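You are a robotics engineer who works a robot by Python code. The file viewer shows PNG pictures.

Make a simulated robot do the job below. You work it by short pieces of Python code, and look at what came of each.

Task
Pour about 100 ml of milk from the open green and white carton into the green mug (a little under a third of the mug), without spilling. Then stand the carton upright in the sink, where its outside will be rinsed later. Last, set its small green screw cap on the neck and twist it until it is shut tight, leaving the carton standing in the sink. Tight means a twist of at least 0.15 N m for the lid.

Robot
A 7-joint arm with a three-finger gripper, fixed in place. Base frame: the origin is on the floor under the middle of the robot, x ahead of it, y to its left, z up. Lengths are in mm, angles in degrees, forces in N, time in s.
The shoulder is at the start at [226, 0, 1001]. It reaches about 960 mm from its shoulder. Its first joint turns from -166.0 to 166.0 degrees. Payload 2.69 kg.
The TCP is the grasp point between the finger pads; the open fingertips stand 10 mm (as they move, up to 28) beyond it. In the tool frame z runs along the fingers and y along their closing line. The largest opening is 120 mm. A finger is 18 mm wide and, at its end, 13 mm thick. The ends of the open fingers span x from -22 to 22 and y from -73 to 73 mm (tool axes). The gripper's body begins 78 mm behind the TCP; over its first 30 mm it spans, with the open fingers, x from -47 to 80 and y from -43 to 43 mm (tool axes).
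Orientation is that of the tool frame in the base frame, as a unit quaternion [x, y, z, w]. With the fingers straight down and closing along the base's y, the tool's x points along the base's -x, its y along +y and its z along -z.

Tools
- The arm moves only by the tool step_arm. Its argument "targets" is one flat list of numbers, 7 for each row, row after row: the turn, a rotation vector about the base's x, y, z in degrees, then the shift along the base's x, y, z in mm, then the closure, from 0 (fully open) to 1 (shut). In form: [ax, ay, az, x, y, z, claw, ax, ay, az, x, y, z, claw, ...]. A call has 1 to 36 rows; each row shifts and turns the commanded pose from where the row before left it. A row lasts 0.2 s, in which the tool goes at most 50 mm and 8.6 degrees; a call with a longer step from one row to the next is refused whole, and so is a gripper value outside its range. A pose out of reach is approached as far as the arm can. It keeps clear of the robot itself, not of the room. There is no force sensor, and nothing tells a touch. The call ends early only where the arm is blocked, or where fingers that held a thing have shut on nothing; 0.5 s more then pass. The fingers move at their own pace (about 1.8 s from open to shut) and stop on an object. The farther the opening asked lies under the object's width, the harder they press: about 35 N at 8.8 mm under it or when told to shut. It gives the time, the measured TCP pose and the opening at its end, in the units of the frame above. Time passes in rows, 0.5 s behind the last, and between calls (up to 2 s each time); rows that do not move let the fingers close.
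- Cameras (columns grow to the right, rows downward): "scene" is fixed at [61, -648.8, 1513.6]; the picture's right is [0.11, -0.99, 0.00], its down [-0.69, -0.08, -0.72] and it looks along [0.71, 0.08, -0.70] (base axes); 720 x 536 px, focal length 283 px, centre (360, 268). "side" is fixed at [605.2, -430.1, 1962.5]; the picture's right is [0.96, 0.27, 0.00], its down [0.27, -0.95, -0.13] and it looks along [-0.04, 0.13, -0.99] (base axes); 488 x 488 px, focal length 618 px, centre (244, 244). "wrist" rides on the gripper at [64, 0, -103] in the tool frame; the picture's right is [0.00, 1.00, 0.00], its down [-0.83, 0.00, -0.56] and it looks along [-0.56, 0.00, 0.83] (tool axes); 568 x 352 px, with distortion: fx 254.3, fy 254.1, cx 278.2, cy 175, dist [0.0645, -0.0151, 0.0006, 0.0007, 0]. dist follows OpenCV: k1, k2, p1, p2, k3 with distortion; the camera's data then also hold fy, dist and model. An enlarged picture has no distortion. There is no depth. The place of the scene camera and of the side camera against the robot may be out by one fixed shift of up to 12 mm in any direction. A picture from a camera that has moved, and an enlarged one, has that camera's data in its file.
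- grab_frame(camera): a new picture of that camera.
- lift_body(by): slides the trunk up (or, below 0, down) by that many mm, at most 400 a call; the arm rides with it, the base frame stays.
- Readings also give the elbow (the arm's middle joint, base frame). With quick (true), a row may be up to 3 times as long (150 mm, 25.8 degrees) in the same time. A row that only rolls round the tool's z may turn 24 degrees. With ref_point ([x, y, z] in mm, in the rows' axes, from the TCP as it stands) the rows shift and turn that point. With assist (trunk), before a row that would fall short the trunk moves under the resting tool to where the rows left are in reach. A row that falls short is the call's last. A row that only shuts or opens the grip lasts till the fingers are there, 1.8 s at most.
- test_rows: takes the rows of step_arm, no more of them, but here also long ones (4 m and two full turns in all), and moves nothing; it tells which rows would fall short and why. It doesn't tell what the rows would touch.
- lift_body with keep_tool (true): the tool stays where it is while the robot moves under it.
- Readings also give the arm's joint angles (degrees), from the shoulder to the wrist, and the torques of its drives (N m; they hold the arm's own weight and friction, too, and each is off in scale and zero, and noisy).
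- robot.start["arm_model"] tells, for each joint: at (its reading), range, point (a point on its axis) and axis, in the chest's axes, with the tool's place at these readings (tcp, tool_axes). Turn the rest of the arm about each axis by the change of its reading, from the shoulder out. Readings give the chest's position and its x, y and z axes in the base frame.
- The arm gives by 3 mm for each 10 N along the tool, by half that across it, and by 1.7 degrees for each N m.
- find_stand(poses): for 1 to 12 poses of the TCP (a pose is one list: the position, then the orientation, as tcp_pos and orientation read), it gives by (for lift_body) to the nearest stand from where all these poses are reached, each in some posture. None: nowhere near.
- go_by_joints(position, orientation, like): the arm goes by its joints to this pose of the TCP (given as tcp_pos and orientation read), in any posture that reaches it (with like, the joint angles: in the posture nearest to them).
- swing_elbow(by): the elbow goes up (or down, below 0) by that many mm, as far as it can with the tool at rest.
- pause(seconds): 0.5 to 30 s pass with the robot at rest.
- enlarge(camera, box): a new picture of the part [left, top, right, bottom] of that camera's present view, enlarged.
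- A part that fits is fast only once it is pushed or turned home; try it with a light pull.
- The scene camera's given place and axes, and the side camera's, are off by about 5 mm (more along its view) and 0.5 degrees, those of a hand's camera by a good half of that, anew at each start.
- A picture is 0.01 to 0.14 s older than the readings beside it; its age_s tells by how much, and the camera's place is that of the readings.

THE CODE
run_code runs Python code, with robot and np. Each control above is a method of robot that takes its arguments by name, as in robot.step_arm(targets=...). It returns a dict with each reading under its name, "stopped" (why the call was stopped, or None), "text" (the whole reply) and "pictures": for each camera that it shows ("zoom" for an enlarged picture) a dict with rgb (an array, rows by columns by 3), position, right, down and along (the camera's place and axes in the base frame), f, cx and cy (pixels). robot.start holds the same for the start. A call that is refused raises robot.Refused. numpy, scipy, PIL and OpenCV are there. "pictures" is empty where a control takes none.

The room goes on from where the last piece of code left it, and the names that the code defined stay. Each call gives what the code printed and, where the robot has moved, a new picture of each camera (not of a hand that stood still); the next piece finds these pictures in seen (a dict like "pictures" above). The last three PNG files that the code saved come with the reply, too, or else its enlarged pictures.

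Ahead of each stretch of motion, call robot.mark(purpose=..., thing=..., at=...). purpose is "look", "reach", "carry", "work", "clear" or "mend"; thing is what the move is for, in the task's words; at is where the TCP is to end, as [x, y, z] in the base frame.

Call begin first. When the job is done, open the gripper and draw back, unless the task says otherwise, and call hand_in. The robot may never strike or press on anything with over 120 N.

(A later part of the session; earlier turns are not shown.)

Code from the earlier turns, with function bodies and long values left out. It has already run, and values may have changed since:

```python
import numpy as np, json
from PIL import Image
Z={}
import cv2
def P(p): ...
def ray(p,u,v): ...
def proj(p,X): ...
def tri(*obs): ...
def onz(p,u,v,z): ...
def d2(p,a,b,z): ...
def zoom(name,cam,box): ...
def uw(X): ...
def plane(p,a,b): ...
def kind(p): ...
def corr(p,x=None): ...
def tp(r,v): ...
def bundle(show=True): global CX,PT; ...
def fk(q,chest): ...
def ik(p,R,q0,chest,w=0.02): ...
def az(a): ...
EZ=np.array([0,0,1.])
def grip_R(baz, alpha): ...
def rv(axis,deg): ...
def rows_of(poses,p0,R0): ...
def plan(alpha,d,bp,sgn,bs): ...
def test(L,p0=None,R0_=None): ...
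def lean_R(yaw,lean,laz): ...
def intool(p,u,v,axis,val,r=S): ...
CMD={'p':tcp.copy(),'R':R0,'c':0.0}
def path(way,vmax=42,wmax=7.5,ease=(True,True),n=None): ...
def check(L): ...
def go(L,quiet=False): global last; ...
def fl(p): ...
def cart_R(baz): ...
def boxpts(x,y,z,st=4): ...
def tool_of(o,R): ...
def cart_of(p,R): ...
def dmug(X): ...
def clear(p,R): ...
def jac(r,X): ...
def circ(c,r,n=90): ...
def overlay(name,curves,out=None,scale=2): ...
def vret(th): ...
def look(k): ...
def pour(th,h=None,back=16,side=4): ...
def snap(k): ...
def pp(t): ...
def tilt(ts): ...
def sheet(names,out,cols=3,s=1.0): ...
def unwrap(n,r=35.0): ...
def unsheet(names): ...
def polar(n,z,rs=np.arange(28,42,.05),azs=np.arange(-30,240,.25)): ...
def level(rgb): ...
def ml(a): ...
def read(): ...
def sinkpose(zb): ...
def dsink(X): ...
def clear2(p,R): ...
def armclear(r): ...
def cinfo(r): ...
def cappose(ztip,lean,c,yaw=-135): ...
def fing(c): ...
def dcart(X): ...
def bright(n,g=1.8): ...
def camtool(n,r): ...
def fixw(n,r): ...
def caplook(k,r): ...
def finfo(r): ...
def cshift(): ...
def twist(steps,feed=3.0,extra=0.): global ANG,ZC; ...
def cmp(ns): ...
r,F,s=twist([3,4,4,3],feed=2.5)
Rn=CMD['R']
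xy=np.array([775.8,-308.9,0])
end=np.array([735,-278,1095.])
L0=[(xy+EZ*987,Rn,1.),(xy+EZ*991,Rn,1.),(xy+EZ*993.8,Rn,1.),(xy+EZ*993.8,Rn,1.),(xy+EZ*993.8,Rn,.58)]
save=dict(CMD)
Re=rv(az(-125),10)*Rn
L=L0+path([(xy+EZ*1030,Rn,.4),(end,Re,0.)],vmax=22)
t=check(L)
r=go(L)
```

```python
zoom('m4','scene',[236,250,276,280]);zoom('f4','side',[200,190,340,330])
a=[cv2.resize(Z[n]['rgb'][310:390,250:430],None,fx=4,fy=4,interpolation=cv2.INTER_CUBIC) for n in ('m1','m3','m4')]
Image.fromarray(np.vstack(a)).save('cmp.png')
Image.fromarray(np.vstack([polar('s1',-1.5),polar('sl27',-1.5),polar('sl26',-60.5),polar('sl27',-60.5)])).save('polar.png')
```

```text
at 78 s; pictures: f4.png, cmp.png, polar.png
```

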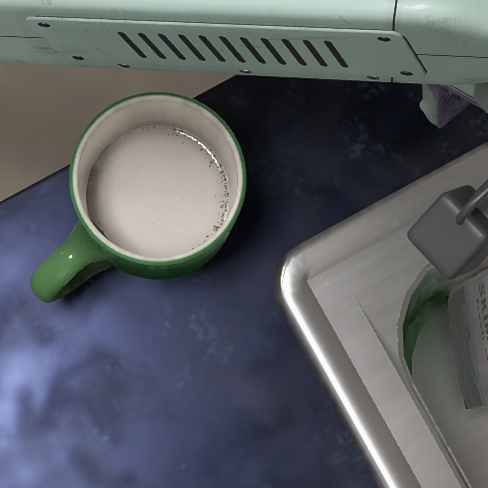

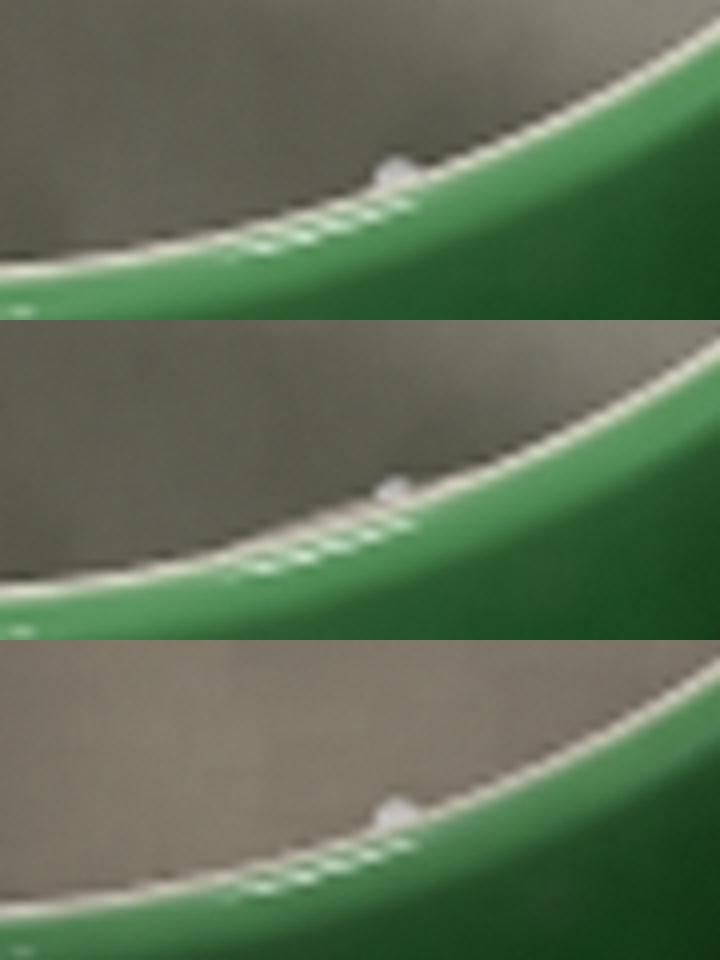

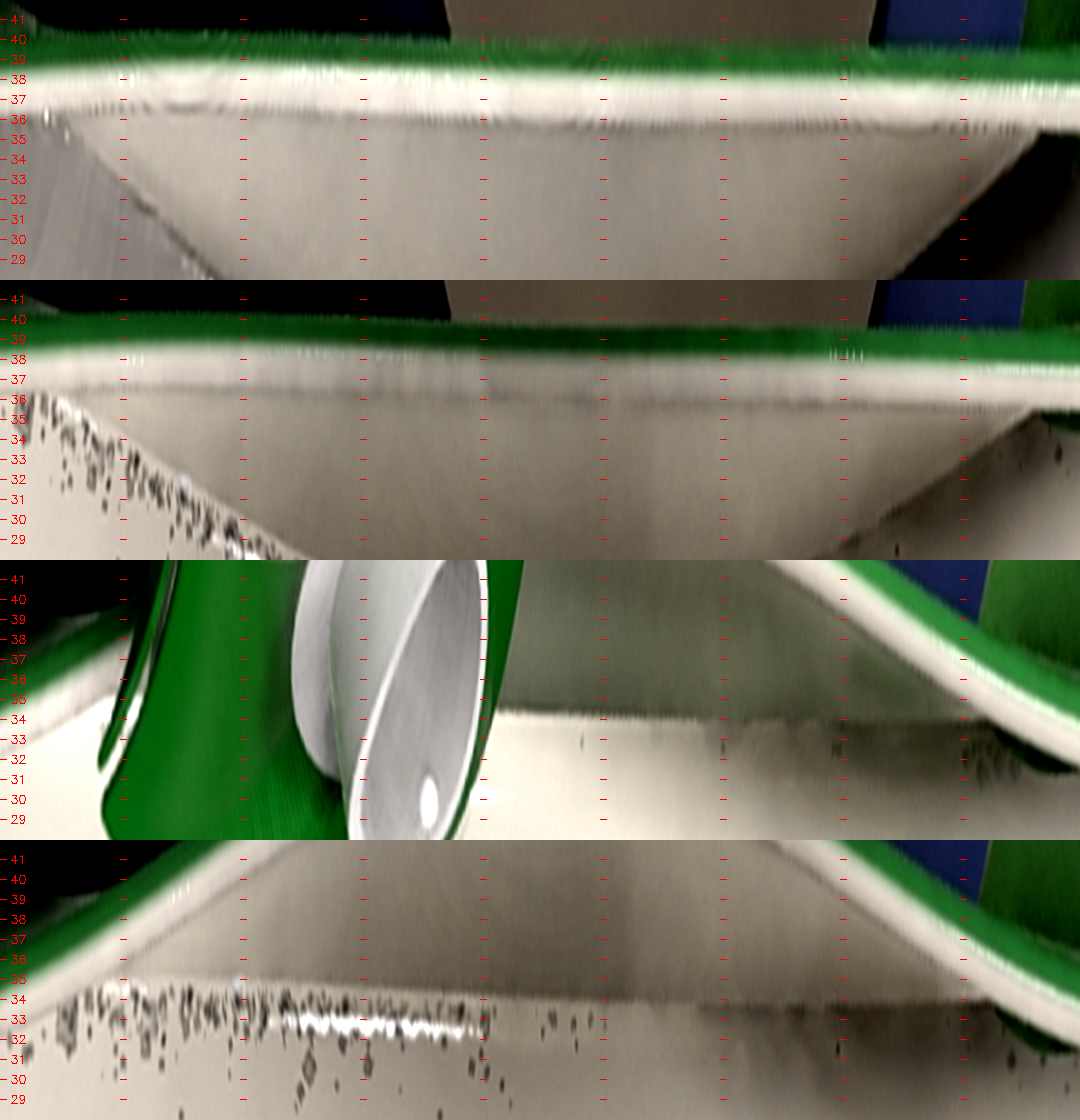

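Request:
hand_in()

```text
Handed in.
```

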